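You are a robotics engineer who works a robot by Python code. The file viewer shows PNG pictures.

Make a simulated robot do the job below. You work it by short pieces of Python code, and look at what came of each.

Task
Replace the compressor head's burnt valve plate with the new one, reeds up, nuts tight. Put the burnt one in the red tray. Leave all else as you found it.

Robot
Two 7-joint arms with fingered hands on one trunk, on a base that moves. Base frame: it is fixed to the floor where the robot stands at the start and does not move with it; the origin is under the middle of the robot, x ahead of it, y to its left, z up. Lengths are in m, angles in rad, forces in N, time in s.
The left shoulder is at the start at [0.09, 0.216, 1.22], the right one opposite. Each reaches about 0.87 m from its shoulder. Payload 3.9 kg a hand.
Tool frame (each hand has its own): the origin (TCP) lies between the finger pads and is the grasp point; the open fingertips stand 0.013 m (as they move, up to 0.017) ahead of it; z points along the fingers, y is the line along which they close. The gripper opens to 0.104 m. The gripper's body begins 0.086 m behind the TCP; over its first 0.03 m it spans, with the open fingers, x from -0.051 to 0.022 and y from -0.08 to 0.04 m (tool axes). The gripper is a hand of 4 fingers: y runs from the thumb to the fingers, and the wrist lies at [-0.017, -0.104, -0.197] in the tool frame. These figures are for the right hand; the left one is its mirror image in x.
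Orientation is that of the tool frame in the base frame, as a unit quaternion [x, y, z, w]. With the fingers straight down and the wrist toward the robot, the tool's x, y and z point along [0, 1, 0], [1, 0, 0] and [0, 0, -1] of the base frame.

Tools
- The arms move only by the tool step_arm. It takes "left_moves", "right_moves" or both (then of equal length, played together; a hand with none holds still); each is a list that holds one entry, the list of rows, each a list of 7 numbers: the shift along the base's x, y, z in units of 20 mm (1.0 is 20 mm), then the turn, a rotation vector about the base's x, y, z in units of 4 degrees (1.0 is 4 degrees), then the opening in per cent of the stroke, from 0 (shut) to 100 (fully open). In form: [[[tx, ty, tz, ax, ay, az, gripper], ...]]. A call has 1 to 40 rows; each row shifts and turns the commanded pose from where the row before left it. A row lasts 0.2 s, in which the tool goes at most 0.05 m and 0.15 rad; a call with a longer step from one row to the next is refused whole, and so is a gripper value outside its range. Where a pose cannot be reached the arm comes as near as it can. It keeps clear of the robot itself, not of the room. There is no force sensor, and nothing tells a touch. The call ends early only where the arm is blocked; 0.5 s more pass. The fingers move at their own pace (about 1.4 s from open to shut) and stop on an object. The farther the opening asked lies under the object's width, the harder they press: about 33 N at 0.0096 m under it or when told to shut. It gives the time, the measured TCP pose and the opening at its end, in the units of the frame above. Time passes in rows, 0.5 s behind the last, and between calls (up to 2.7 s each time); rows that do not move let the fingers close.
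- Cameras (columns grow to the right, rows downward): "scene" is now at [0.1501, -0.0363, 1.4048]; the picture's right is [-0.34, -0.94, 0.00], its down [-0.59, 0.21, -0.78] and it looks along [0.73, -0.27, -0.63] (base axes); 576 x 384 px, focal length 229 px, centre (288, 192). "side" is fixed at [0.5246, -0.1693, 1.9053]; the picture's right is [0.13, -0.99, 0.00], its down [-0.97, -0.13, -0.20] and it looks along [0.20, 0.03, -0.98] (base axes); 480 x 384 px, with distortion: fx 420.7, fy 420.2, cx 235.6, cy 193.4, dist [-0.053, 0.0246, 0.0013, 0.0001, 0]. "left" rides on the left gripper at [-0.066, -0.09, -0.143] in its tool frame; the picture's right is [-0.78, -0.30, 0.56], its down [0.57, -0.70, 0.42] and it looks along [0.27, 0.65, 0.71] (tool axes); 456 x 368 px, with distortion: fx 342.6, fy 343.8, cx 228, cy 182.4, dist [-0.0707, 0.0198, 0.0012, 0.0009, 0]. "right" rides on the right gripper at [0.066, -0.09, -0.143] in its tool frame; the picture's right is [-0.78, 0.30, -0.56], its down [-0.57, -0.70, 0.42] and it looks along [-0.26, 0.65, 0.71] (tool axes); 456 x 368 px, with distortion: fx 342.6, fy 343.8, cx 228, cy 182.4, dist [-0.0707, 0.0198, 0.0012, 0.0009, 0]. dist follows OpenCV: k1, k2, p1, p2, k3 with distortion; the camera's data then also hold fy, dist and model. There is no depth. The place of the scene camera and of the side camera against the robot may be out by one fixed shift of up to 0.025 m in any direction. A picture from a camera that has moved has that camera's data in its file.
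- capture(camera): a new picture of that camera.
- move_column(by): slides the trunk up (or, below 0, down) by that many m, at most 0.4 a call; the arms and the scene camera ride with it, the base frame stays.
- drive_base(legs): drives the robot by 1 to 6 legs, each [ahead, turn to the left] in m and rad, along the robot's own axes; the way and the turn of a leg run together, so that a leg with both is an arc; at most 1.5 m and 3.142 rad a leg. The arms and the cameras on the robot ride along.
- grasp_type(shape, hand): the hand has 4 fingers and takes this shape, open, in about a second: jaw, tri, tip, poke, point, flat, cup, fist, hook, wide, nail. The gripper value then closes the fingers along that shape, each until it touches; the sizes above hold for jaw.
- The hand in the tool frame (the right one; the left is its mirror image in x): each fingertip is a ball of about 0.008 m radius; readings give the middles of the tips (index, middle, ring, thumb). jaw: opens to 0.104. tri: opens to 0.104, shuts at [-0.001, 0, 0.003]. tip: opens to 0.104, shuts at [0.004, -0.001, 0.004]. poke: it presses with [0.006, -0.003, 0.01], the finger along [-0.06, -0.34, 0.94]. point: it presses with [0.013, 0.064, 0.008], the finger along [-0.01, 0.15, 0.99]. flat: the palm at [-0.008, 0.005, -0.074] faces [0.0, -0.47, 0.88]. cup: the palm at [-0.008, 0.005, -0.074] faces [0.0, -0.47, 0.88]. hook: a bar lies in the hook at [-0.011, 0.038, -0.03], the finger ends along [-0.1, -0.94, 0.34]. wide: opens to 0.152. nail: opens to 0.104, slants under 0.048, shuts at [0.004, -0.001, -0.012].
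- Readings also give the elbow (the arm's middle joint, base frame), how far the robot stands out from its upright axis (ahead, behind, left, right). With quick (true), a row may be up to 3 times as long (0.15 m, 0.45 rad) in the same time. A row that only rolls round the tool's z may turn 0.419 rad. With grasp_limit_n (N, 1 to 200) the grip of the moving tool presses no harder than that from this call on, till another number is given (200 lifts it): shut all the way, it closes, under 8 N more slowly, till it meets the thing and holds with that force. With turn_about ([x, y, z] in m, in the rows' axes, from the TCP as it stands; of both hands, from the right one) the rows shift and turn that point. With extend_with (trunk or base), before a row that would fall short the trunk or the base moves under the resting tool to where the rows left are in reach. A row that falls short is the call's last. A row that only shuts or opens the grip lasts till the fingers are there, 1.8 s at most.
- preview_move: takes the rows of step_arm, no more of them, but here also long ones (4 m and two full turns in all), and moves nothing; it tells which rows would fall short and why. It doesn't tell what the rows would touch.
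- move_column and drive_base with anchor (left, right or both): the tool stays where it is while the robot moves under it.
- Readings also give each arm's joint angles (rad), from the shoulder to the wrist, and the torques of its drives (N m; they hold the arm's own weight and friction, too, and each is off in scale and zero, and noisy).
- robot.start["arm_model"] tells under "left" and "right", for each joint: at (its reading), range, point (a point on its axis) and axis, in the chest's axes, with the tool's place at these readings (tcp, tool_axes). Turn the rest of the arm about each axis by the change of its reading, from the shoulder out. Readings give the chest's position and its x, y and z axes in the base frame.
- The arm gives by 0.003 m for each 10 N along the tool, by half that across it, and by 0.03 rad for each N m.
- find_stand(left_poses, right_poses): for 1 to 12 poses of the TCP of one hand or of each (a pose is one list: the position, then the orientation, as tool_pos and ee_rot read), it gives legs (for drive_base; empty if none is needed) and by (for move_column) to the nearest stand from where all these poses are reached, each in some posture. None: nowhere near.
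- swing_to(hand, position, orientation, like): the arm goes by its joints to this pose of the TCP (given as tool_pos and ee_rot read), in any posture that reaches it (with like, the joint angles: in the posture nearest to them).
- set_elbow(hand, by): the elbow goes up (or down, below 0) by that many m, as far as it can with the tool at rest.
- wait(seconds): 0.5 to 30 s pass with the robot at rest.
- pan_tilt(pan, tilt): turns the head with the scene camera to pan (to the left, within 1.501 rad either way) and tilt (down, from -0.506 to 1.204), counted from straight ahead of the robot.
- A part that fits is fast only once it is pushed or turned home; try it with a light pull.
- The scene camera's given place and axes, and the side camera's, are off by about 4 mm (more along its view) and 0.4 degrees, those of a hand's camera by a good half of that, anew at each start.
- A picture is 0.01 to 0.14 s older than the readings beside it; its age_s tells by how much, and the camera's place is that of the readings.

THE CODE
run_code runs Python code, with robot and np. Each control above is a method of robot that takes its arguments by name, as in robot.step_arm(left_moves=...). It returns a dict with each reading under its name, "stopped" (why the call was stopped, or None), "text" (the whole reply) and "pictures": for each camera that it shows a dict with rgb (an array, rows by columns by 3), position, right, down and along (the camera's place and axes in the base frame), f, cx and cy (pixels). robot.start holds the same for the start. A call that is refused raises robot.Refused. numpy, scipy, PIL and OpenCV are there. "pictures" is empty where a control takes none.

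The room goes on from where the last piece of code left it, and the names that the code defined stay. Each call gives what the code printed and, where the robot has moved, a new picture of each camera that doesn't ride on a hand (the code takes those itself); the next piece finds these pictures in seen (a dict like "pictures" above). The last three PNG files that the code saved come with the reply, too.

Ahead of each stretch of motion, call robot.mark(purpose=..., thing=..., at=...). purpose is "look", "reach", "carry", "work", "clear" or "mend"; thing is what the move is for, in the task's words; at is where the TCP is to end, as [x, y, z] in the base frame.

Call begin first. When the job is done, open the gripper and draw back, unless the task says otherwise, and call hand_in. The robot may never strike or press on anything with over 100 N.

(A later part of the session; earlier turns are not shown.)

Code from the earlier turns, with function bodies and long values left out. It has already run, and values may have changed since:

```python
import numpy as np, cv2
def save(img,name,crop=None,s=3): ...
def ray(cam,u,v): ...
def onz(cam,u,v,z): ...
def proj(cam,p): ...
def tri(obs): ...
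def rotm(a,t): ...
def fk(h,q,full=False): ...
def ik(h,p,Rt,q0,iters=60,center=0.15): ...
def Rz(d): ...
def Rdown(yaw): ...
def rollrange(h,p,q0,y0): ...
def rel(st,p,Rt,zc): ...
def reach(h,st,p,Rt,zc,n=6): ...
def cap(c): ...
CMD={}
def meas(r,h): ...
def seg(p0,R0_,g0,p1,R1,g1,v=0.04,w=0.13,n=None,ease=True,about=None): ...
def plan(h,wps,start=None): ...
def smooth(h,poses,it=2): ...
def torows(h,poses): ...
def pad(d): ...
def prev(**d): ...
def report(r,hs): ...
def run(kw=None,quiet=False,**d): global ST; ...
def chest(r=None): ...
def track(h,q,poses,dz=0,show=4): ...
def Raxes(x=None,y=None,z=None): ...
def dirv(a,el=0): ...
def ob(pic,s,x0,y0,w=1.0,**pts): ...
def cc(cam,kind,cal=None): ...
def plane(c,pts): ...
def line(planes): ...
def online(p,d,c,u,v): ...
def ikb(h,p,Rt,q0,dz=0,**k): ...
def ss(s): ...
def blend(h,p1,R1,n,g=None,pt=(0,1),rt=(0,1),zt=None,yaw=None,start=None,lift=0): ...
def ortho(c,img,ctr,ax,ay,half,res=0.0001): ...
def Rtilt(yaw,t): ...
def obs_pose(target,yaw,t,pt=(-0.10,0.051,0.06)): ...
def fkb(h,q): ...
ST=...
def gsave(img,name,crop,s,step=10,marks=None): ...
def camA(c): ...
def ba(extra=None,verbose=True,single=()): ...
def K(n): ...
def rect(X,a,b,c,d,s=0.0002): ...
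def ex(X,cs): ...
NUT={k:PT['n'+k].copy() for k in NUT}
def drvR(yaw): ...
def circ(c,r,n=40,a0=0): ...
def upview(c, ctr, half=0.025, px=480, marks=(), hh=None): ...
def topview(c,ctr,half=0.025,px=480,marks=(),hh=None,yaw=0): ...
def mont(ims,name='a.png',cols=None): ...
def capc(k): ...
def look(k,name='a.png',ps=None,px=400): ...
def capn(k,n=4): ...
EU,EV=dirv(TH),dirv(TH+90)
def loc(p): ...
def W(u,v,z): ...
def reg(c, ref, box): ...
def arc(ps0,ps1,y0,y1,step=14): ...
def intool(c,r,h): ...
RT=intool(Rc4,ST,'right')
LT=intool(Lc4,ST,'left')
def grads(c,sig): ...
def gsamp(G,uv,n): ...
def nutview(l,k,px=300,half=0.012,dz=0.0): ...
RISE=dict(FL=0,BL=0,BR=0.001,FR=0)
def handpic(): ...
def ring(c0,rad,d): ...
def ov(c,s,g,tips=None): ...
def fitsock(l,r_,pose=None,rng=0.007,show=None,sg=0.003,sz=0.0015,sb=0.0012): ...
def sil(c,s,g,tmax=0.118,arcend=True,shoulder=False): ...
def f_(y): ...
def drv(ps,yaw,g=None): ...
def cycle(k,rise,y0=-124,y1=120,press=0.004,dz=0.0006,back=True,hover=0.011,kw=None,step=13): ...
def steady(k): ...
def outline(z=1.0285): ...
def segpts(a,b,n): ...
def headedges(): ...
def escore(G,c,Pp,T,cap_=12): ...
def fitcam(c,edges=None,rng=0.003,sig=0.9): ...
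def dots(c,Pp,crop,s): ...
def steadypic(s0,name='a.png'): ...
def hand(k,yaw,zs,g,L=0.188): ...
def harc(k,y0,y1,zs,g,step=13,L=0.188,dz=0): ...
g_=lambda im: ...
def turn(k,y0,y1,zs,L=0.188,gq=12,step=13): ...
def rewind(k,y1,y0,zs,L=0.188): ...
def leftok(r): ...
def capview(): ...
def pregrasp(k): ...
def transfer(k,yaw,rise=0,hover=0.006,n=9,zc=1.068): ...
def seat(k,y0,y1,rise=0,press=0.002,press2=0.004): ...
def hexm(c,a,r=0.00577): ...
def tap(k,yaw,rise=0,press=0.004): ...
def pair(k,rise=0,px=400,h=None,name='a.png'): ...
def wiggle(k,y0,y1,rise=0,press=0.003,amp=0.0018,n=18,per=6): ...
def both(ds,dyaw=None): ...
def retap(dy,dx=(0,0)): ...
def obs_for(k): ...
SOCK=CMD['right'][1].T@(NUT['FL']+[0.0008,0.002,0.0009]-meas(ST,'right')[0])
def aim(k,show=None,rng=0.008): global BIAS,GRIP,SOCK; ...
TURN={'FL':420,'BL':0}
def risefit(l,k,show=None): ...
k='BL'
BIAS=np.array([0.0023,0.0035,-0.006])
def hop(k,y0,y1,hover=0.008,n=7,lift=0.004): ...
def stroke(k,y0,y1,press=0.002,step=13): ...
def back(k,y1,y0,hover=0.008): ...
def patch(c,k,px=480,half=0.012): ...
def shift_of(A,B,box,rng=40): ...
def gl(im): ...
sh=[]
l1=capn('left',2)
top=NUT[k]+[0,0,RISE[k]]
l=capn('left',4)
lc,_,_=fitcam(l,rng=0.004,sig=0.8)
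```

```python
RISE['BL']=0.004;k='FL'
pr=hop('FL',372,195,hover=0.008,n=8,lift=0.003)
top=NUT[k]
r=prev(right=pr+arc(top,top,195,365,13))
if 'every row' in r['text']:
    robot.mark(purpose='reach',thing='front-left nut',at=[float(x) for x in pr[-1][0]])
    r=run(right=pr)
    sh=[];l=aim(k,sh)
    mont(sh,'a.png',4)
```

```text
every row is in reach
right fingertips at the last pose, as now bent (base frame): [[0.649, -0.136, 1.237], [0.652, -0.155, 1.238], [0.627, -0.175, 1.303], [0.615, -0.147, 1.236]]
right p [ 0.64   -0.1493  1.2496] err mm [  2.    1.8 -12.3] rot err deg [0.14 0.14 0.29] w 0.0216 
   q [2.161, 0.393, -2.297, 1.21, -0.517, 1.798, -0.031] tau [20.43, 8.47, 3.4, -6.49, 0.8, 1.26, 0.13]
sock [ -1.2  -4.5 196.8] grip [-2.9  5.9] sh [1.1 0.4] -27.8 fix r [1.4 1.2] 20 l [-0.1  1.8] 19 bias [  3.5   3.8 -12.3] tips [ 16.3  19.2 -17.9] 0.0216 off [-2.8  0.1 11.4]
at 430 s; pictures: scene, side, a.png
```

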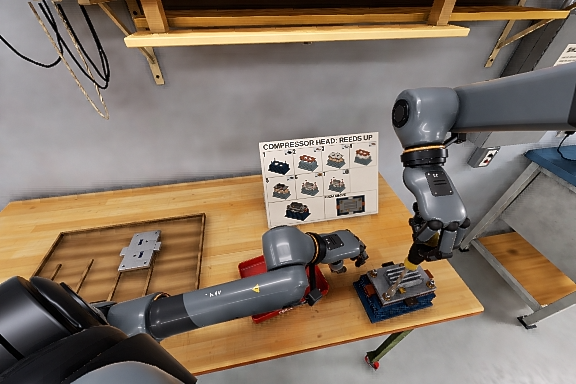

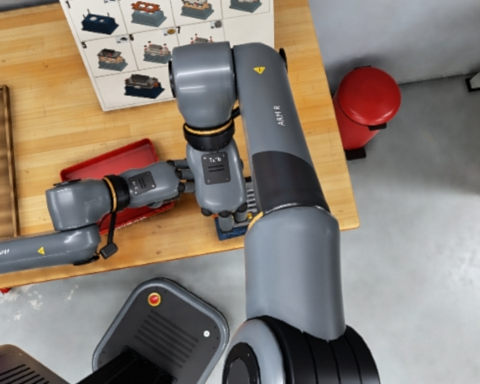

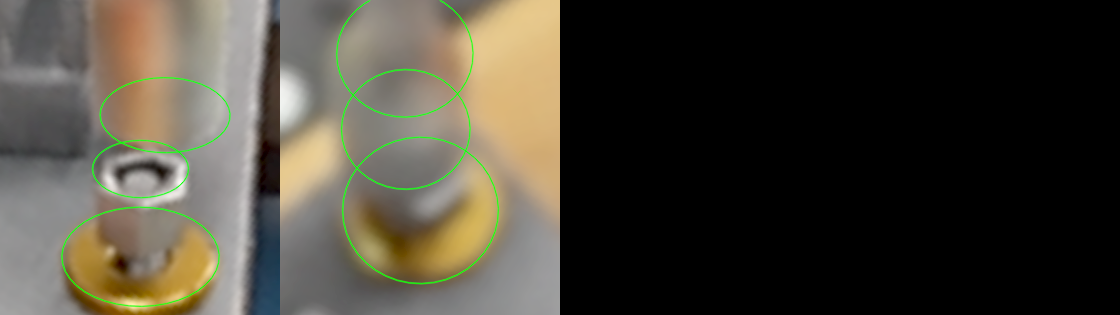

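```python
BIAS=BIAS+0.0008*EU
def stroke2(k,y0,y1,S1,B1,press=0.003,press1=None,step=13):
    global SOCK,BIAS
    top=NUT[k]+[0,0,RISE[k]];dz=0.001*(y1-y0)/360;press1=press if press1 is None else press1
    p,Rm,g=drv(top+[0,0,0.004],y0)
    dn=plan('right',[dict(p=p,R=Rm,g=g,about=SOCK,n=2,ease=False)])+[drv(top+[0,0,z],y0) for z in (0.001,-press)]
    n=int(np.ceil(abs(y1-y0)/step))+2;w=np.r_[0.4,0.75,np.ones(n-4),0.75,0.4];s=np.cumsum(w)/w.sum();S0=SOCK.copy();B0=BIAS.copy();tu=[]
    for a in s:
        b=0.5-0.5*np.cos(np.pi*a);SOCK=S0+(S1-S0)*b;BIAS=B0+(B1-B0)*b
        tu.append(drv(top+[0,0,-press+(press-press1+dz)*a],y0+(y1-y0)*a))
    r=run(right=dn+tu,quiet=True);p,Rm=meas(r,'right');ft=np.array(r['right_fingertips'])*1e3
    print('  end err',np.round((p-CMD['right'][0]-BIAS)*1e3,1),'tau',r['right_joint torques'],'tips y',ft[[0,1,3],1],r['right_width'],r['stopped'])
    RISE[k]+=dz
    return capn('left',2)
GRIP=np.array([-0.0024,0.003,0.004])
robot.mark(purpose='work',thing='front-left nut',at=[float(x) for x in drv(NUT[k],365)[0]])
l1=stroke2(k,195,365,np.array([0,-0.0095,SOCK[2]]),np.array([0.0008,0.004,BIAS[2]]),0.003,0.002,step=12)
top=NUT[k]+[0,0,RISE[k]]
if not ST['stopped']:
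    r=run(right=[drv(top+[0,0,z],365) for z in (0.001,0.005,0.012)],quiet=True)
l=capn('left',4);lc,_,_=fitcam(l,rng=0.004,sig=0.8)
mont([gl(patch(l1,'FL')),gl(patch(lc,'FL')),gl(patch(lc,'BL')),gl(patch(lc,'FR'))],'a.png',4);print(RISE,ST['right_fingertips'])
```

```text
end err [-0.8 -1.6  3.5] tau [11.94, 1.83, 3.94, -4.2, 0.13, -0.24, -0.02] tips y [ 16.5  19.2 -18.4] 0.022 None
{'FL': 0.0039722222222222225, 'BL': 0.004, 'BR': 0.004, 'FR': 0.0037} [[0.0082, 0.0165, 0.0028], [-0.0108, 0.0192, 0.0026], [-0.0302, -0.0038, -0.0646], [0.0, -0.0184, 0.002]]
at 436 s; pictures: scene, side, a.png
```

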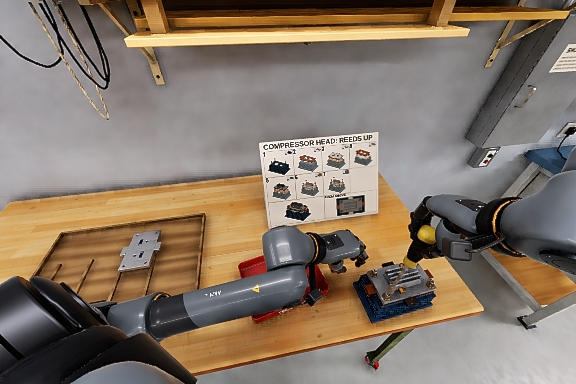

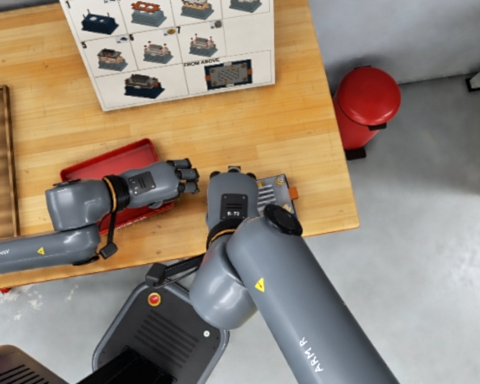

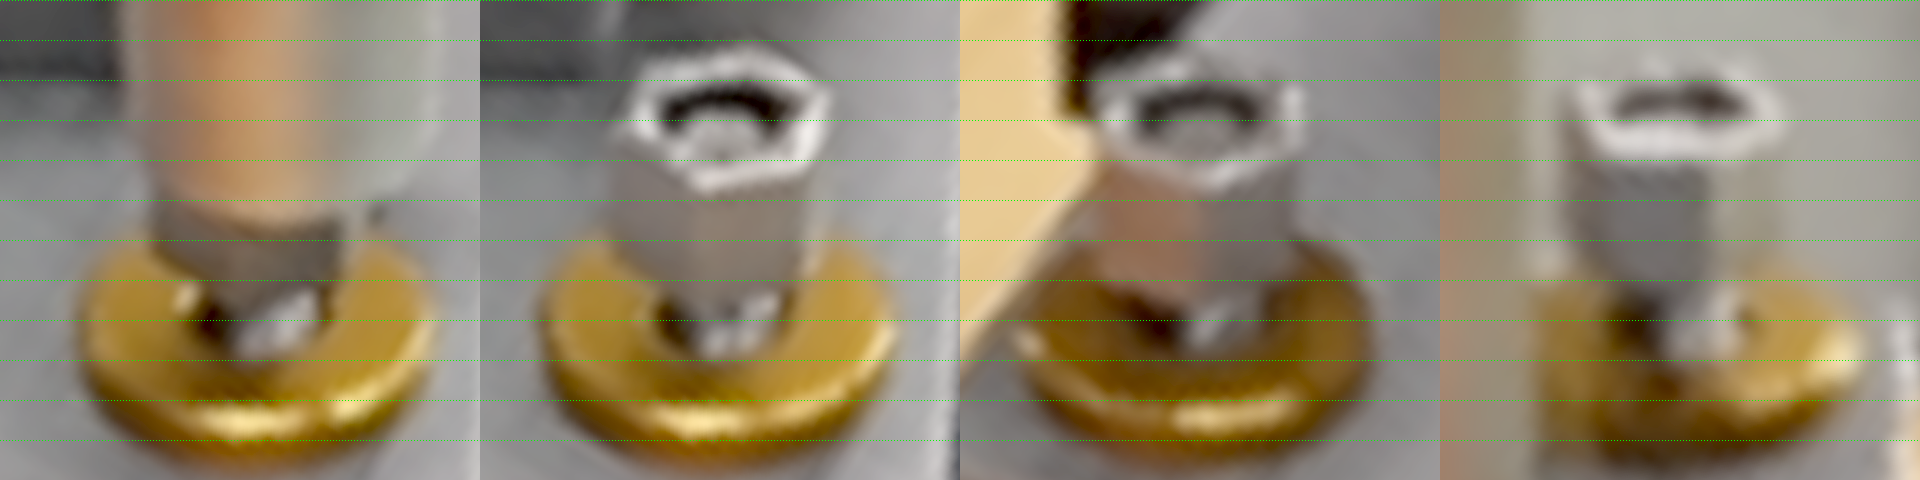

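```python
def camat(h,p,Rm):
    t=dict(RT if h=='right' else LT);o=dict(t)
    o['position']=p+Rm@np.array(t['position'])
    for a in ('right','down','along'): o[a]=Rm@np.array(t[a])
    return o
print([n for n in ('RT','LT') if n in globals()])
l=capn('left',2);pm,Rm=meas(ST,'left')
LT=dict(l);LT['position']=Rm.T@(l['position']-pm)
for a in ('right','down','along'): LT[a]=Rm.T@np.array(l[a])
print(LT['position'],LT['along'],RT['position'],RT['along'])
qP=np.array([1.67,0.8,-1.71,1.3,-0.52,1.33,1.44])
for xy in [(0.80,-0.345),(0.83,-0.33),(0.86,-0.32),(0.74,-0.37)]:
    for yaw in (60,80,100,120,140,160):
        p,Rm,g=drv([xy[0],xy[1],0.940],yaw)
        q,e=ikb('right',p+BIAS,Rm,qP,iters=80)
        c=camat('right',p+BIAS,Rm)
        print(xy,yaw,round(e,3),np.round(q,2),np.round(proj(c,np.array([NUT[k_] for k_ in ('FL','BL','BR','FR')]))).astype(int).tolist())
```

```text
['RT', 'LT']
[-0.0688 -0.0916 -0.1449] [0.2676 0.6484 0.7127] [ 0.067  -0.0935 -0.1445] [-0.2653  0.646   0.7158]
(0.8, -0.345) 60 0.0 [ 1.31  0.62 -1.52  0.47 -0.61  1.25  1.5 ] [[-60, 18], [26, 29], [69, 150], [-21, 159]]
(0.8, -0.345) 80 0.179 [ 1.41  0.36 -2.54  0.1   0.64  1.62  1.09] [[55, 22], [117, 45], [119, 144], [43, 127]]
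(0.8, -0.345) 100 0.346 [ 1.46  0.34 -2.54  0.1   0.79  1.86  0.79] [[142, 46], [189, 76], [164, 153], [104, 120]]
(0.8, -0.345) 120 0.457 [ 1.52  0.31 -2.54  0.1   0.82  1.98  0.49] [[211, 83], [246, 117], [203, 173], [157, 130]]
(0.8, -0.345) 140 0.651 [ 1.57  0.31 -2.54  0.06  1.02  1.98  0.22] [[266, 129], [293, 168], [235, 202], [202, 153]]
(0.8, -0.345) 160 0.548 [ 1.76  0.34 -2.54  0.39  0.55  1.9  -0.2 ] [[310, 183], [329, 227], [259, 239], [240, 184]]
(0.83, -0.33) 60 0.065 [ 1.46  0.4  -2.54  0.28  0.55  1.29  1.35] [[-120, 14], [-18, 26], [23, 158], [-85, 170]]
(0.83, -0.33) 80 0.287 [ 1.44  0.32 -2.54  0.1   0.83  1.63  1.1 ] [[15, 10], [84, 35], [78, 139], [-8, 120]]
(0.83, -0.33) 100 0.438 [ 1.49  0.31 -2.54  0.1   0.96  1.88  0.8 ] [[114, 30], [163, 61], [130, 138], [65, 103]]
(0.83, -0.33) 120 0.546 [ 1.53  0.3  -2.54  0.1   1.01  1.98  0.51] [[190, 64], [226, 99], [176, 151], [128, 107]]
(0.83, -0.33) 140 0.74 [ 1.57  0.35 -2.54  0.08  1.26  1.98  0.3 ] [[250, 108], [276, 147], [215, 175], [183, 126]]
(0.83, -0.33) 160 0.842 [ 1.65  0.31 -2.54  0.06  1.19  1.98 -0.05] [[299, 161], [317, 202], [246, 208], [228, 157]]
(0.86, -0.32) 60 0.207 [ 1.43  0.29 -2.54  0.1   0.76  1.36  1.39] [[-194, 2], [-68, 19], [-30, 162], [-162, 176]]
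(0.86, -0.32) 80 0.393 [ 1.47  0.29 -2.54  0.1   1.01  1.65  1.1 ] [[-27, -7], [49, 21], [35, 128], [-63, 107]]
(0.86, -0.32) 100 0.521 [ 1.5   0.3  -2.54  0.1   1.11  1.91  0.79] [[86, 11], [138, 44], [97, 119], [27, 81]]
(0.86, -0.32) 120 0.62 [ 1.54  0.3  -2.54  0.1   1.17  1.98  0.53] [[171, 45], [207, 80], [152, 128], [104, 83]]
(0.86, -0.32) 140 0.737 [ 1.58  0.3  -2.54  0.09  1.25  1.98  0.3 ] [[237, 88], [263, 126], [198, 149], [167, 101]]
(0.86, -0.32) 160 0.852 [ 1.63  0.32 -2.54  0.08  1.27  1.98  0.02] [[290, 140], [308, 180], [237, 180], [220, 132]]
(0.74, -0.37) 60 0.0 [ 1.22  0.92 -1.45  0.87 -0.68  1.16  1.56] [[31, 28], [95, 36], [141, 141], [75, 147]]
(0.74, -0.37) 80 0.0 [ 1.31  0.68 -1.6   0.45 -0.57  1.52  1.18] [[122, 45], [172, 65], [185, 156], [125, 143]]
(0.74, -0.37) 100 0.113 [ 1.5   0.52 -2.54  0.36  0.38  1.73  0.72] [[193, 77], [234, 104], [221, 182], [169, 154]]
(0.74, -0.37) 120 0.236 [ 1.56  0.47 -2.54  0.36  0.4   1.87  0.41] [[250, 120], [283, 153], [251, 216], [208, 176]]
(0.74, -0.37) 140 0.305 [ 1.62  0.42 -2.54  0.36  0.33  1.88  0.13] [[296, 171], [322, 210], [272, 257], [239, 206]]
(0.74, -0.37) 160 0.307 [ 1.66  0.36 -2.54  0.36  0.12  1.87 -0.15] [[332, 231], [352, 278], [284, 304], [263, 243]]
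at 436 s; pictures: none, as the robot has not moved
```

```python
PARK=np.array([0.775,-0.362,0.9395]);PY=66
p,Rm,g=drv(PARK,PY);print(ikb('right',p+BIAS,Rm,qP,iters=80))
ps0=CMD['right'][0]+CMD['right'][1]@SOCK+BIAS
n=37;w=np.r_[0.5,np.ones(n-2),0.5];sy=np.cumsum(w)/w.sum();prr=[]
for i in range(1,n+1):
    s=i/n;a=ss((s-0.25)/0.6);z=ps0[2]+(1.078-ps0[2])*ss(s/0.15)+(PARK[2]+0.012-1.078)*ss((s-0.72)/0.28)
    xy=ps0[:2]+(PARK[:2]-ps0[:2])*a
    prr.append(drv(np.r_[xy,z],365+(PY-365)*sy[i-1]))
for i in range(0,n,2): print(i,np.round(loc(prr[i][0]+prr[i][1]@SOCK+BIAS),3),end=' ')
r=prev(right=prr)
q=track('right',np.array(ST['right_joint angles']),[(a+BIAS,b,c) for a,b,c in prr],show=4)
```

```text
(array([ 1.2947,  0.6678, -1.5275,  0.4786, -0.5959,  1.3398,  1.3946]), np.float64(7.430111014536118e-05))
0 [-0.03   0.062  1.06 ] 2 [-0.03   0.062  1.069] 4 [-0.03   0.062  1.077] 6 [-0.03   0.062  1.078] 8 [-0.03   0.062  1.078] 10 [-0.028  0.052  1.078] 12 [-0.024  0.035  1.078] 14 [-0.019  0.012  1.078] 16 [-0.013 -0.015  1.078] 18 [-0.007 -0.044  1.078] 20 [-0.001 -0.074  1.078] 22 [ 0.005 -0.104  1.078] 24 [ 0.011 -0.131  1.078] 26 [ 0.017 -0.156  1.076] 28 [ 0.021 -0.175  1.057] 30 [ 0.024 -0.188  1.028] 32 [ 0.024 -0.19   0.996] 34 [ 0.024 -0.19   0.968] 36 [ 0.024 -0.19   0.952] right hand would fall short: row 21, 22, 23, 24, 25, 26, 27, 28, 29, 31 (row 21: joint 3, 6 at its end (1 is at the shoulder); short by 0.004 m and 0.017 rad; another posture of the arm reaches the last pose; with extend_with the robot looks for a place from which the rows are in reach)
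right fingertips at the last pose, as now bent (base frame): [[0.771, -0.348, 1.147], [0.79, -0.353, 1.148], [0.795, -0.386, 1.213], [0.765, -0.383, 1.146]]
   3 [ 1.99  1.07 -1.64  2.13 -1.87  1.24 -1.58] 0.0
   7 [ 2.12  0.81 -1.73  1.93 -1.68  1.54 -1.09] 0.0
   11 [ 2.18  0.62 -1.9   1.63 -1.38  1.68 -0.78] 0.0
   15 [ 2.1   0.51 -2.02  1.24 -1.14  1.85 -0.57] 0.0001
   18 [ 1.99  0.42 -2.12  0.87 -0.96  1.98 -0.44] 0.0068
   19 [ 1.97  0.37 -2.22  0.72 -0.85  1.98 -0.41] 0.0285
   20 [ 1.91  0.31 -2.31  0.53 -0.74  1.98 -0.39] 0.0657
   21 [ 1.78  0.19 -2.51  0.14 -0.57  1.98 -0.44] 0.1514
   22 [ 1.87  0.28 -2.54  0.36 -0.28  1.98 -0.26] 0.1288
   23 [ 1.86  0.31 -2.54  0.36 -0.1   1.93 -0.14] 0.1928
   24 [ 1.86  0.34 -2.54  0.36  0.07  1.92 -0.03] 0.2434
   25 [ 1.85  0.37 -2.54  0.36  0.23  1.92  0.09] 0.2858
   26 [ 1.83  0.4  -2.54  0.36  0.37  1.93  0.2 ] 0.3193
   27 [ 1.81  0.43 -2.54  0.36  0.49  1.93  0.31] 0.3393
   28 [ 1.77  0.46 -2.54  0.36  0.57  1.93  0.41] 0.3437
   29 [ 1.73  0.48 -2.54  0.36  0.61  1.92  0.51] 0.3304
   30 [ 1.69  0.49 -2.54  0.36  0.62  1.9   0.6 ] 0.3007
   31 [ 1.64  0.5  -2.54  0.36  0.58  1.87  0.7 ] 0.249
   32 [ 1.6   0.51 -2.54  0.36  0.54  1.77  0.83] 0.186
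   33 [ 1.56  0.52 -2.54  0.36  0.48  1.65  0.95] 0.1123
   34 [ 1.46  0.46 -2.54  0.21  0.48  1.6   1.1 ] 0.0744
   35 [ 0.71 -0.37 -1.8   0.06 -0.68  1.98  0.87] 1.0616
   36 [ 1.21  0.62 -1.06  0.44 -1.04  1.44  1.46] 0.0
at 436 s; pictures: scene, side
```

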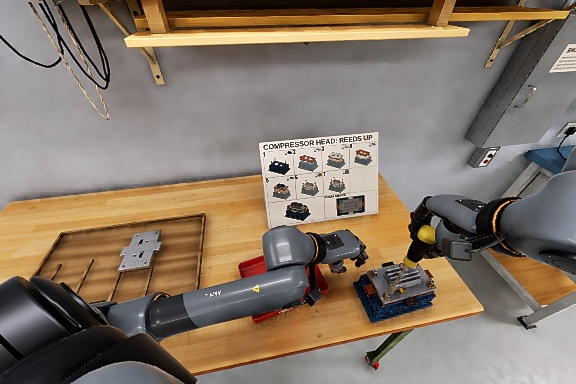

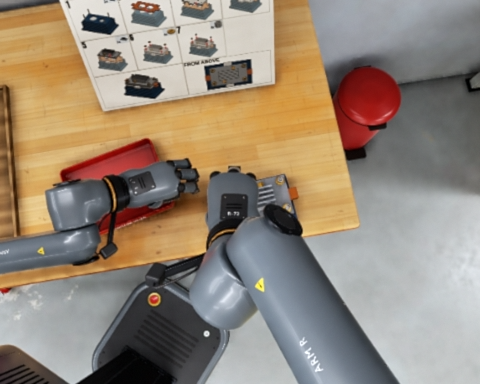

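```python
pa=ps0.copy();pa[2]=1.078
prr=[drv(ps0+(pa-ps0)*a,y) for a,y in ((0.3,361),(0.75,353),(1,345))]+[drv(pa,y) for y in np.linspace(345,135,14)[1:]]
n=15
for i in range(1,n+1):
    s=i/n;a=ss(s/0.68);z=1.078+(PARK[2]+0.012-1.078)*ss((s-0.5)/0.5)
    prr.append(drv(np.r_[pa[:2]+(PARK[:2]-pa[:2])*a,z],max(PY,135-7.5*i)))
for i in range(15,len(prr)): print(np.round(loc(prr[i][0]+prr[i][1]@SOCK+BIAS),3),end=' ')
r=prev(right=prr)
if 'every row' in r['text']:
    robot.mark(purpose='clear',thing='nut driver',at=[float(x) for x in prr[-1][0]])
    r=run(right=prr)
    print(r['right_fingertips'])
    r=robot.grasp_type(shape='nail',hand='left');ST=r;CMD['left'][2]=100
    print(r['left_fingertips'],r['left_width'])
    rr=capn('right',3);l=capn('left',3)
    mont([cv2.resize(x['rgb'],None,fx=2,fy=2,interpolation=cv2.INTER_CUBIC) for x in (l,rr)],'a.png')
```

```text
[-0.03   0.062  1.078] [-0.027  0.049  1.078] [-0.023  0.028  1.078] [-0.017  0.002  1.078] [-0.011 -0.029  1.078] [-0.004 -0.061  1.078] [ 0.003 -0.094  1.078] [ 0.01  -0.124  1.078] [ 0.016 -0.152  1.074] [ 0.02  -0.174  1.061] [ 0.024 -0.189  1.042] [ 0.024 -0.19   1.02 ] [ 0.024 -0.19   0.998] [ 0.024 -0.19   0.978] [ 0.024 -0.19   0.961] [ 0.024 -0.19   0.952] every row is in reach
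right fingertips at the last pose, as now bent (base frame): [[0.771, -0.348, 1.147], [0.79, -0.353, 1.148], [0.795, -0.385, 1.213], [0.765, -0.382, 1.146]]
right p [ 0.7715 -0.3663  1.1483] err mm [  0.9   1.7 -12.5] rot err deg [ 0.03 -0.16  0.57] w 0.0212 
   q [1.503, 0.707, -2.15, 0.623, -0.012, 1.257, 1.272] tau [26.1, 7.31, 4.28, -6.01, 1.68, 0.45, 0.13]
[[0.0082, 0.0165, 0.0028], [-0.0108, 0.0192, 0.0026], [-0.0302, -0.0038, -0.0646], [-0.0004, -0.0181, 0.0017]]
[[-0.0123, 0.0576, 0.003], [0.0105, -0.0044, -0.0419], [0.0299, -0.0059, -0.0499], [-0.0006, -0.0586, 0.0024]] 0.0987
at 444 s; pictures: scene, side, a.png
```

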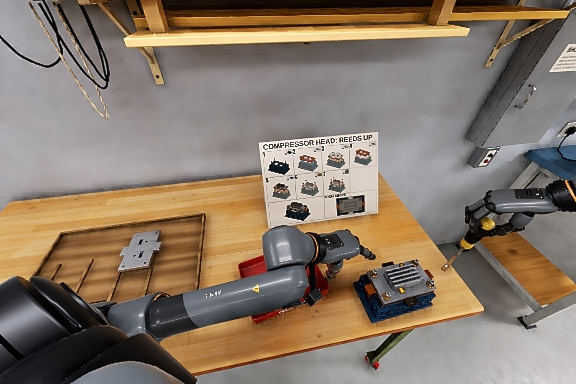

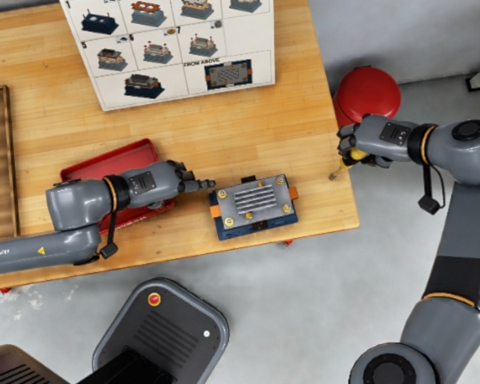

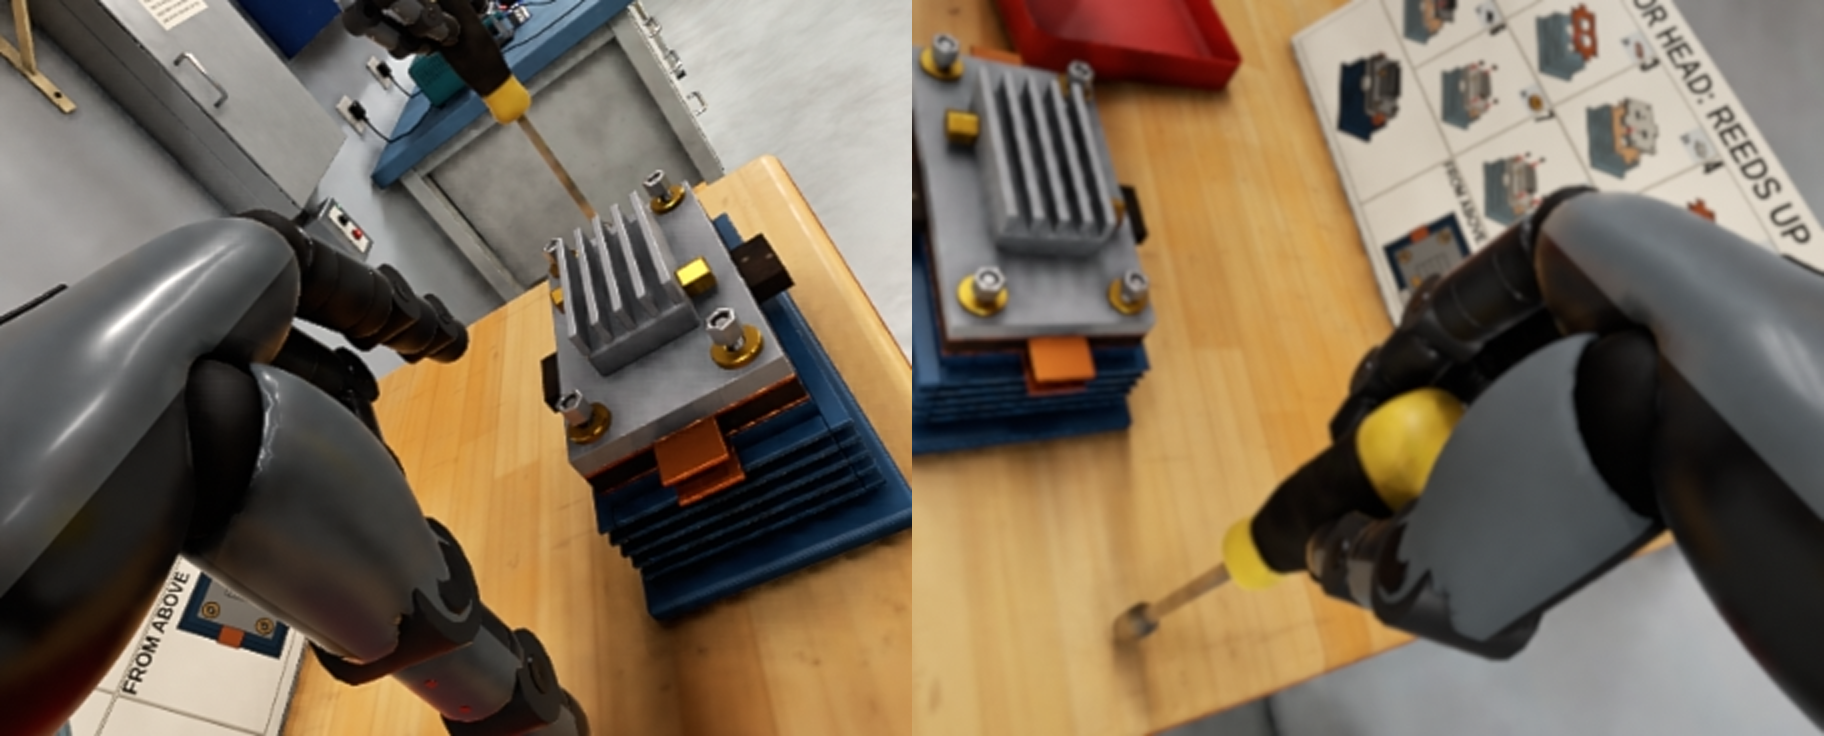

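```python
k='FL';YN=5
Rn=Rdown(YN);ph=NUT[k]+[0,0,0.030]-Rn@np.array([-0.005,0,0])
pl=blend('left',ph,Rn,13,g=22,pt=(0.15,1),zt=(0.6,1),lift=0.012)
p,Rm,g=drv(PARK,PY)
prr=plan('right',[dict(d=[0,0,-0.012],n=4)])
r=prev(left=pl,right=prr)
q=track('left',np.array(ST['left_joint angles']),pl,show=4)
if 'every row' in r['text']:
    robot.mark(purpose='reach',thing='front-left nut',at=[float(x) for x in ph])
    r=run(left=pl,right=prr)
    print(r['left_fingertips'],r['right_fingertips'])
    rr=capn('right',3);l=capn('left',3)
    mont([cv2.resize(x['rgb'],None,fx=2,fy=2,interpolation=cv2.INTER_CUBIC) for x in (l,rr)],'a.png')
```

```text
every row is in reach
left fingertips at the last pose, as now bent (base frame): [[0.692, -0.147, 1.069], [0.629, -0.129, 1.114], [0.625, -0.111, 1.122], [0.576, -0.145, 1.07]]
right fingertips at the last pose, as now bent (base frame): [[0.771, -0.348, 1.135], [0.79, -0.353, 1.136], [0.795, -0.385, 1.201], [0.766, -0.383, 1.134]]
   3 [-0.06  0.46 -0.7   2.3  -0.12 -1.13  0.59] 0.0
   7 [ 0.06  0.11 -0.83  2.08 -0.49 -1.56  0.9 ] 0.0
   11 [ 0.15 -0.14 -0.83  1.78 -0.64 -1.77  1.17] 0.0001
   12 [ 0.16 -0.16 -0.83  1.74 -0.65 -1.79  1.21] 0.0001
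left p [ 0.6347 -0.1398  1.0724] err mm [0.4 0.5 0.8] rot err deg [0.16 0.01 0.11] w 0.0229 
   q [0.297, -0.012, -0.923, 1.785, -0.443, -1.89, 1.36] tau [6.05, -3.42, 0.23, 8.82, -0.93, 0.23, -0.07]
right p [ 0.7714 -0.3663  1.1369] err mm [  0.8   1.7 -11.9] rot err deg [ 0.03 -0.16  0.57] w 0.0216 
   q [1.48, 0.691, -2.147, 0.602, -0.007, 1.255, 1.258] tau [24.64, 6.39, 3.91, -6.24, 1.55, 0.54, 0.11]
[[-0.0088, 0.0184, -0.0122], [0.0109, -0.0041, -0.0453], [0.0294, -0.0073, -0.0534], [-0.0005, -0.02, -0.0136]] [[0.0072, 0.0173, 0.0029], [-0.0108, 0.0192, 0.0026], [-0.0302, -0.0038, -0.0646], [-0.0002, -0.0178, 0.0017]]
at 447 s; pictures: scene, side, a.png
```

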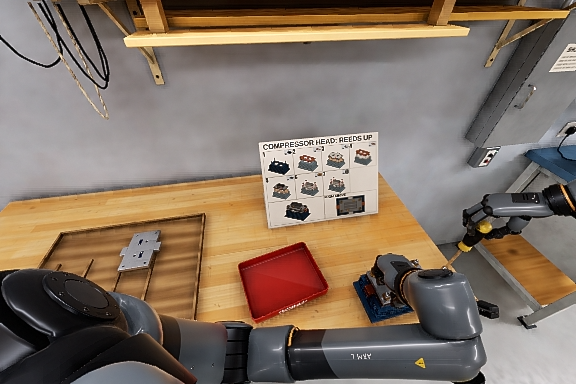

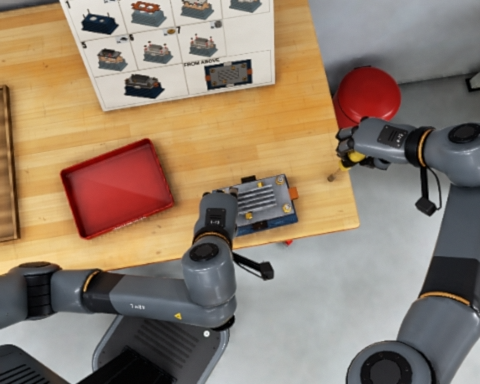

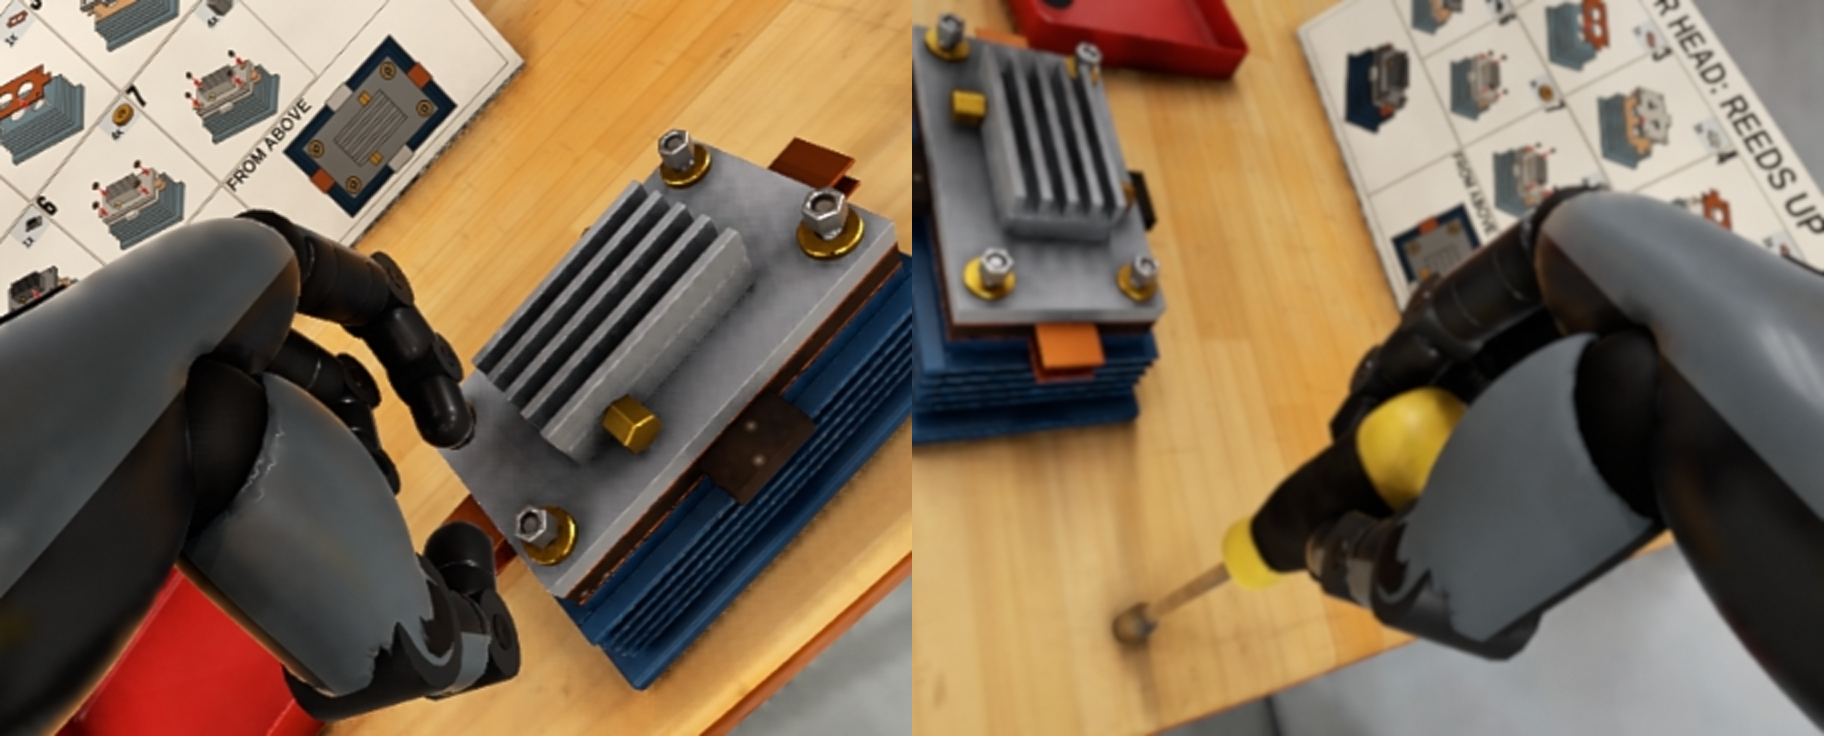

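```python
def tipsw(h='left'):
    pm,Rm=meas(ST,h);return pm+np.array(ST[h+'_fingertips'])@Rm.T
def sph(c,p,r=0.008):
    w=p-c['position'];w/=np.linalg.norm(w);a=np.cross(w,[0,0,1]);a/=np.linalg.norm(a);b=np.cross(w,a)
    return np.array([p+r*(a*np.cos(t)+b*np.sin(t)) for t in np.linspace(0,2*np.pi,30)])
def zoom(c,ctr,marks=(),half=60,sc=6,gam=0.7):
    u,v=np.ravel(proj(c,np.array(ctr))).astype(int);x0=int(np.clip(u-half,0,c['rgb'].shape[1]-2*half));y0=int(np.clip(v-half,0,c['rgb'].shape[0]-2*half))
    im=cv2.resize(c['rgb'][y0:y0+2*half,x0:x0+2*half],None,fx=sc,fy=sc,interpolation=cv2.INTER_CUBIC);im=(255*(im/255.)**gam).astype(np.uint8)
    for m in marks:
        cv2.polylines(im,[np.round((proj(c,np.array(m))-[x0,y0])*sc*16).astype(np.int32).reshape(-1,1,2)],False,(0,255,0),1,cv2.LINE_AA,4)
    return im
l=capn('left',4);lc,d,f=fitcam(l,rng=0.004,sig=0.8);print(d,f)
T=tipsw()
mont([zoom(lc,NUT['FL']+[0,0,0.008],[sph(lc,T[0]+d),sph(lc,T[3]+d),circ(NUT['FL']+[0,0,0.004],0.0053),circ(NUT['FL']-[0,0,0.0096],0.0093)],half=70),zoom(lc,NUT['FR'],[circ(NUT[k_]+[0,0,0.004],0.0053) for k_ in ('FR','BR')]+[circ(NUT[k_]-[0,0,0.0096],0.0093) for k_ in ('FR','BR')],half=70)],'a.png')
def finclear(k,yaw,gap=0.0192,zt=1.0432):
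    Rm=Rdown(yaw);best=1
    for sg,xo in ((1,-0.0042),(-1,0.0042)):
        for t in np.linspace(0,0.03,13):
            p=NUT[k]*[1,1,0]+[0,0,zt]+Rm@np.array([xo*(1+t*8),sg*(gap+0.72*t),-0.70*t]);u,v,z=loc(p)
            dd=np.linalg.norm(np.maximum([abs(u)-0.022,abs(v)-0.0408,z-1.0545],0))
            for su in (1,-1): dd=min(dd,np.linalg.norm(np.maximum([abs(u-su*0.028)-0.007,abs(v+su*0.024)-0.006,z-1.044],0)))
            best=min(best,dd-0.0085)
    return best*1e3
for k_ in ('FL','BL'):
    print(k_,[(y,round(finclear(k_,y),1),round(finclear(k_,y,0.0125),1)) for y in range(-160,50,15)])
```

```text
[ 0.0005 -0.0006  0.    ] 19.272840662669502
FL [(-160, np.float64(7.4), np.float64(7.5)), (-145, np.float64(13.3), np.float64(11.6)), (-130, np.float64(18.3), np.float64(15.1)), (-115, np.float64(15.6), np.float64(16.6)), (-100, np.float64(9.4), np.float64(11.8)), (-85, np.float64(3.4), np.float64(7.1)), (-70, np.float64(-0.1), np.float64(4.3)), (-55, np.float64(-3.6), np.float64(-2.0)), (-40, np.float64(-8.5), np.float64(-7.8)), (-25, np.float64(-8.5), np.float64(-7.5)), (-10, np.float64(-7.3), np.float64(-4.3)), (5, np.float64(-0.7), np.float64(1.0)), (20, np.float64(7.4), np.float64(7.5)), (35, np.float64(13.3), np.float64(11.6))]
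BL [(-160, np.float64(17.1), np.float64(17.0)), (-145, np.float64(9.4), np.float64(11.0)), (-130, np.float64(0.9), np.float64(3.8)), (-115, np.float64(-5.9), np.float64(-2.0)), (-100, np.float64(-8.5), np.float64(-6.2)), (-85, np.float64(-8.5), np.float64(-8.5)), (-70, np.float64(-5.7), np.float64(-5.6)), (-55, np.float64(0.2), np.float64(-0.1)), (-40, np.float64(5.4), np.float64(4.5)), (-25, np.float64(10.4), np.float64(8.0)), (-10, np.float64(15.1), np.float64(11.5)), (5, np.float64(19.4), np.float64(14.8)), (20, np.float64(17.1), np.float64(17.0)), (35, np.float64(9.4), np.float64(11.0))]
at 447 s; pictures: a.png
```

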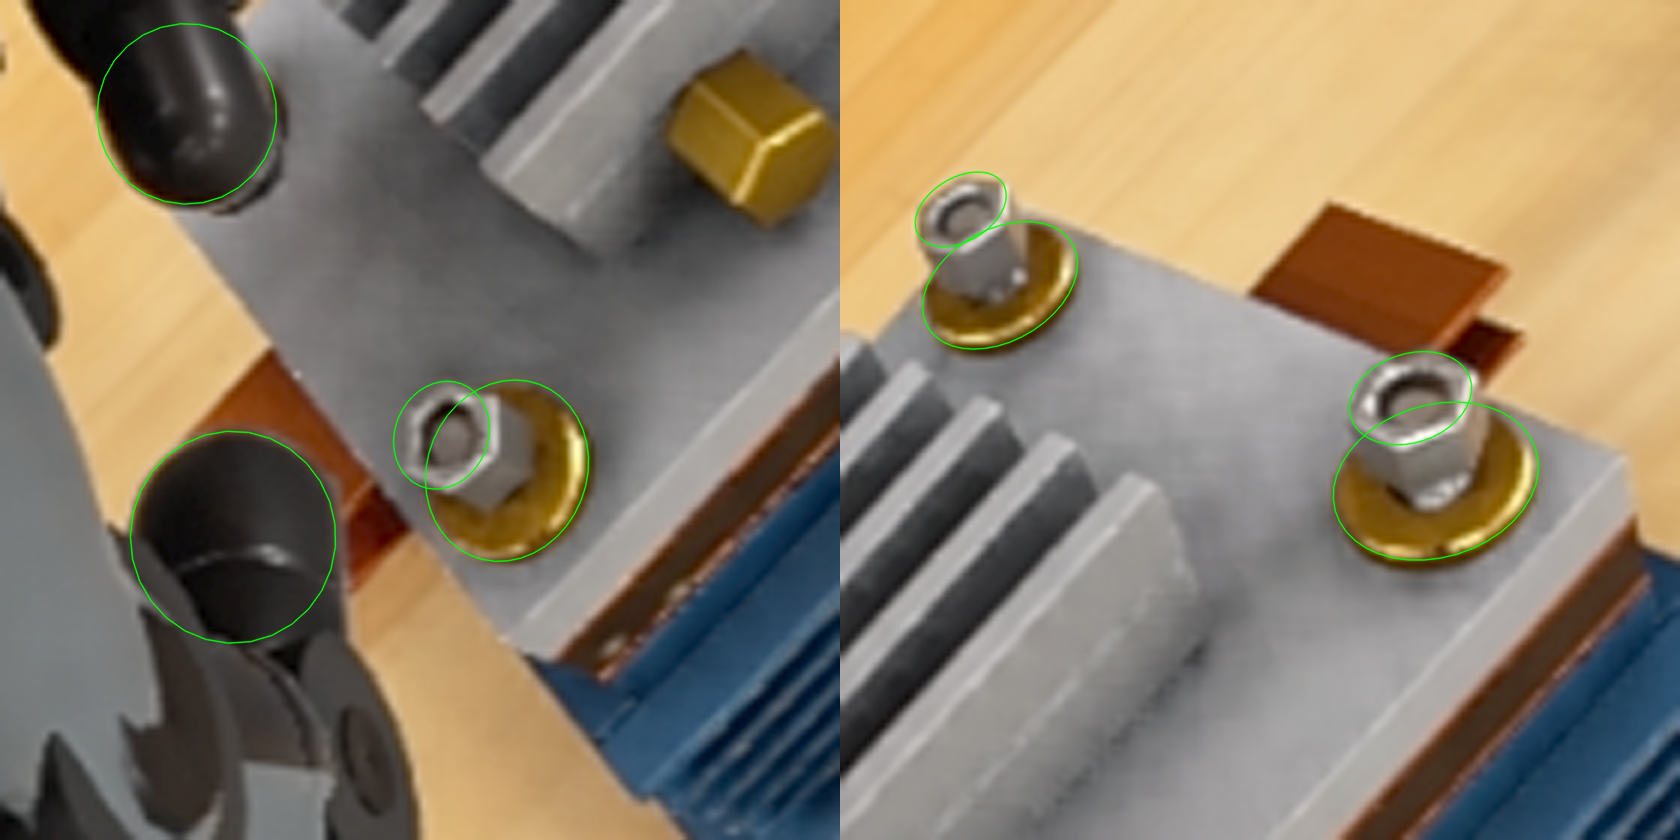

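```python
TIP=np.array([-0.0043,-0.0008,-0.0128])
def nailpose(pt,yaw,g):
    Rm=Rdown(yaw);return (np.array(pt,float)-Rm@TIP,Rm,g)
LB=np.array([0.0008,0.0,0.0006])
def npose(xy,z,yaw,g): return nailpose(np.r_[xy[0],xy[1],z]-LB,yaw,g)
YN=20
pl=[npose(NUT['FL'],z,y,21) for z,y in ((1.081,9),(1.073,16),(1.064,20),(1.055,20),(1.048,20),(1.0435,20))]
r=prev(left=pl)
if 'every row' in r['text']:
    robot.mark(purpose='reach',thing='front-left nut',at=[float(x) for x in pl[-1][0]])
    r=run(dict(grasp_limit_n=5),left=pl)
    l=capn('left',2);lc,d,f=fitcam(l,rng=0.004,sig=0.8);T=tipsw()+d;print(d,f,np.round((loc((T[0]+T[3])/2)-loc(NUT['FL']))*1e3,1))
    a=zoom(lc,NUT['FL'],[],half=70)
    mont([a,zoom(capn('right',2),NUT['FL'],half=46,sc=8)],'a.png')
```

```text
every row is in reach
left fingertips at the last pose, as now bent (base frame): [[0.653, -0.143, 1.042], [0.626, -0.132, 1.076], [0.616, -0.115, 1.084], [0.615, -0.148, 1.044]]
left p [ 0.6334 -0.1406  1.0301] err mm [ 0.1  0.4 -0. ] rot err deg [ 0.16  0.03 -0.05] w 0.0229 
   q [0.34, -0.026, -0.967, 1.618, -0.394, -1.95, 1.682] tau [6.16, -3.29, 0.28, 8.12, -1.04, 0.03, 0.02]
[-0.0001  0.0003  0.    ] 18.310633937113778 [-0.5  0.5  1.4]
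at 448 s; pictures: scene, side, a.png
```

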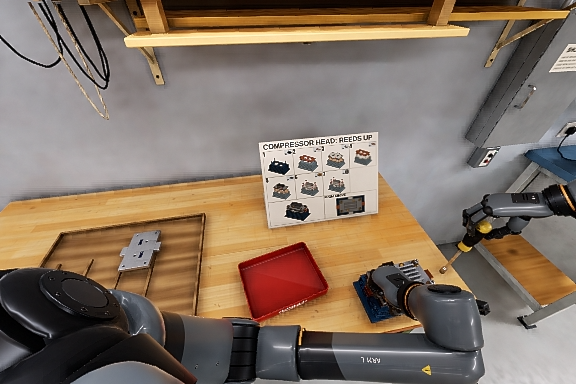

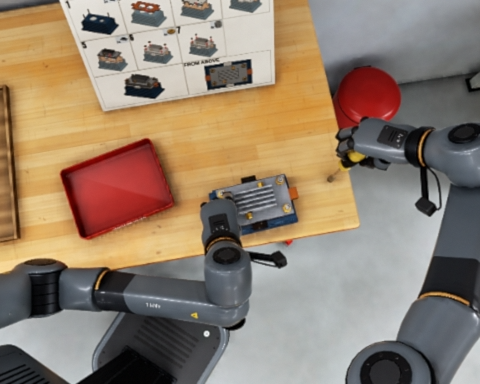

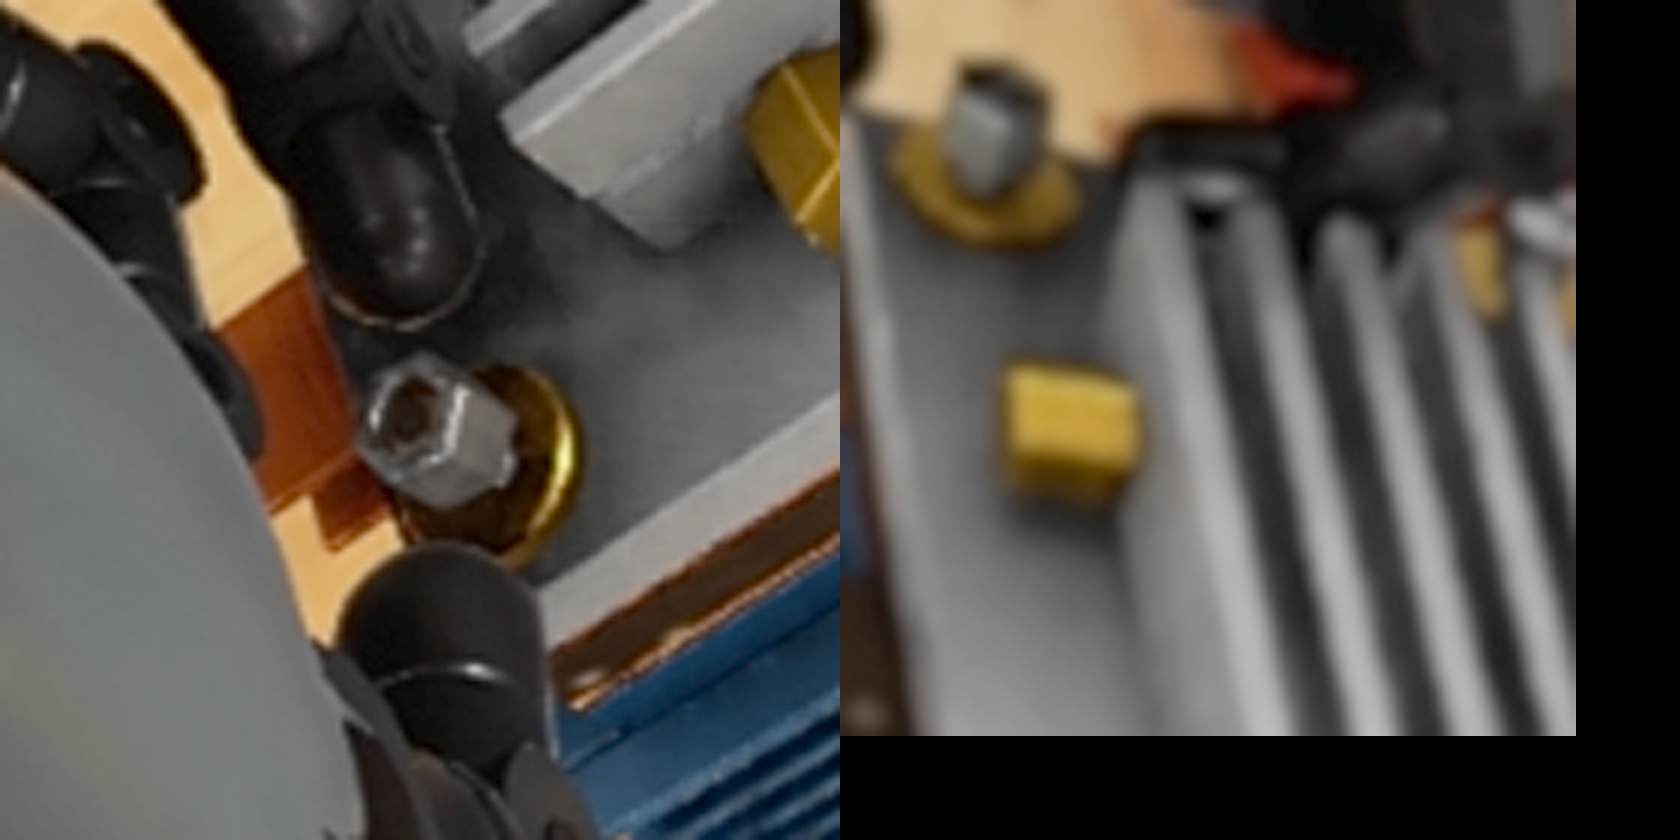

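```python
p,Rm,g=CMD['left']
r=run(left=[(p,Rm,0)],quiet=True)
print(r['left_fingertips'],r['left_width'])
l1=capn('left',2)
robot.mark(purpose='carry',thing='front-left nut',at=[float(x) for x in p+[0,0,0.022]])
r=run(left=[(p+[0,0,z],Rm,0) for z in (0.003,0.008,0.015,0.022)])
print(r['left_fingertips'],r['left_width'])
l=capn('left',2)
mont([zoom(l1,NUT['FL'],[],half=70),zoom(l,NUT['FL']+[0,0,0.012],[],half=70)],'a.png')
```

```text
[[-0.0081, 0.0093, -0.012], [0.0113, -0.0037, -0.0505], [0.0299, -0.0069, -0.0594], [0.0004, -0.0134, -0.0139]] 0.0069
left p [ 0.6333 -0.141   1.0531] err mm [0. 0. 1.] rot err deg [-0.09  0.07  0.11] w 0.0055 
   q [0.382, -0.016, -0.969, 1.662, -0.36, -2.009, 1.677] tau [6.69, -3.78, 0.64, 8.08, -0.98, -0.03, -0.07]
[[-0.0076, 0.0078, -0.0122], [0.0112, -0.0022, -0.0532], [0.0294, -0.0063, -0.0596], [-0.0005, -0.0139, -0.014]] 0.0055
at 451 s; pictures: scene, side, a.png
```

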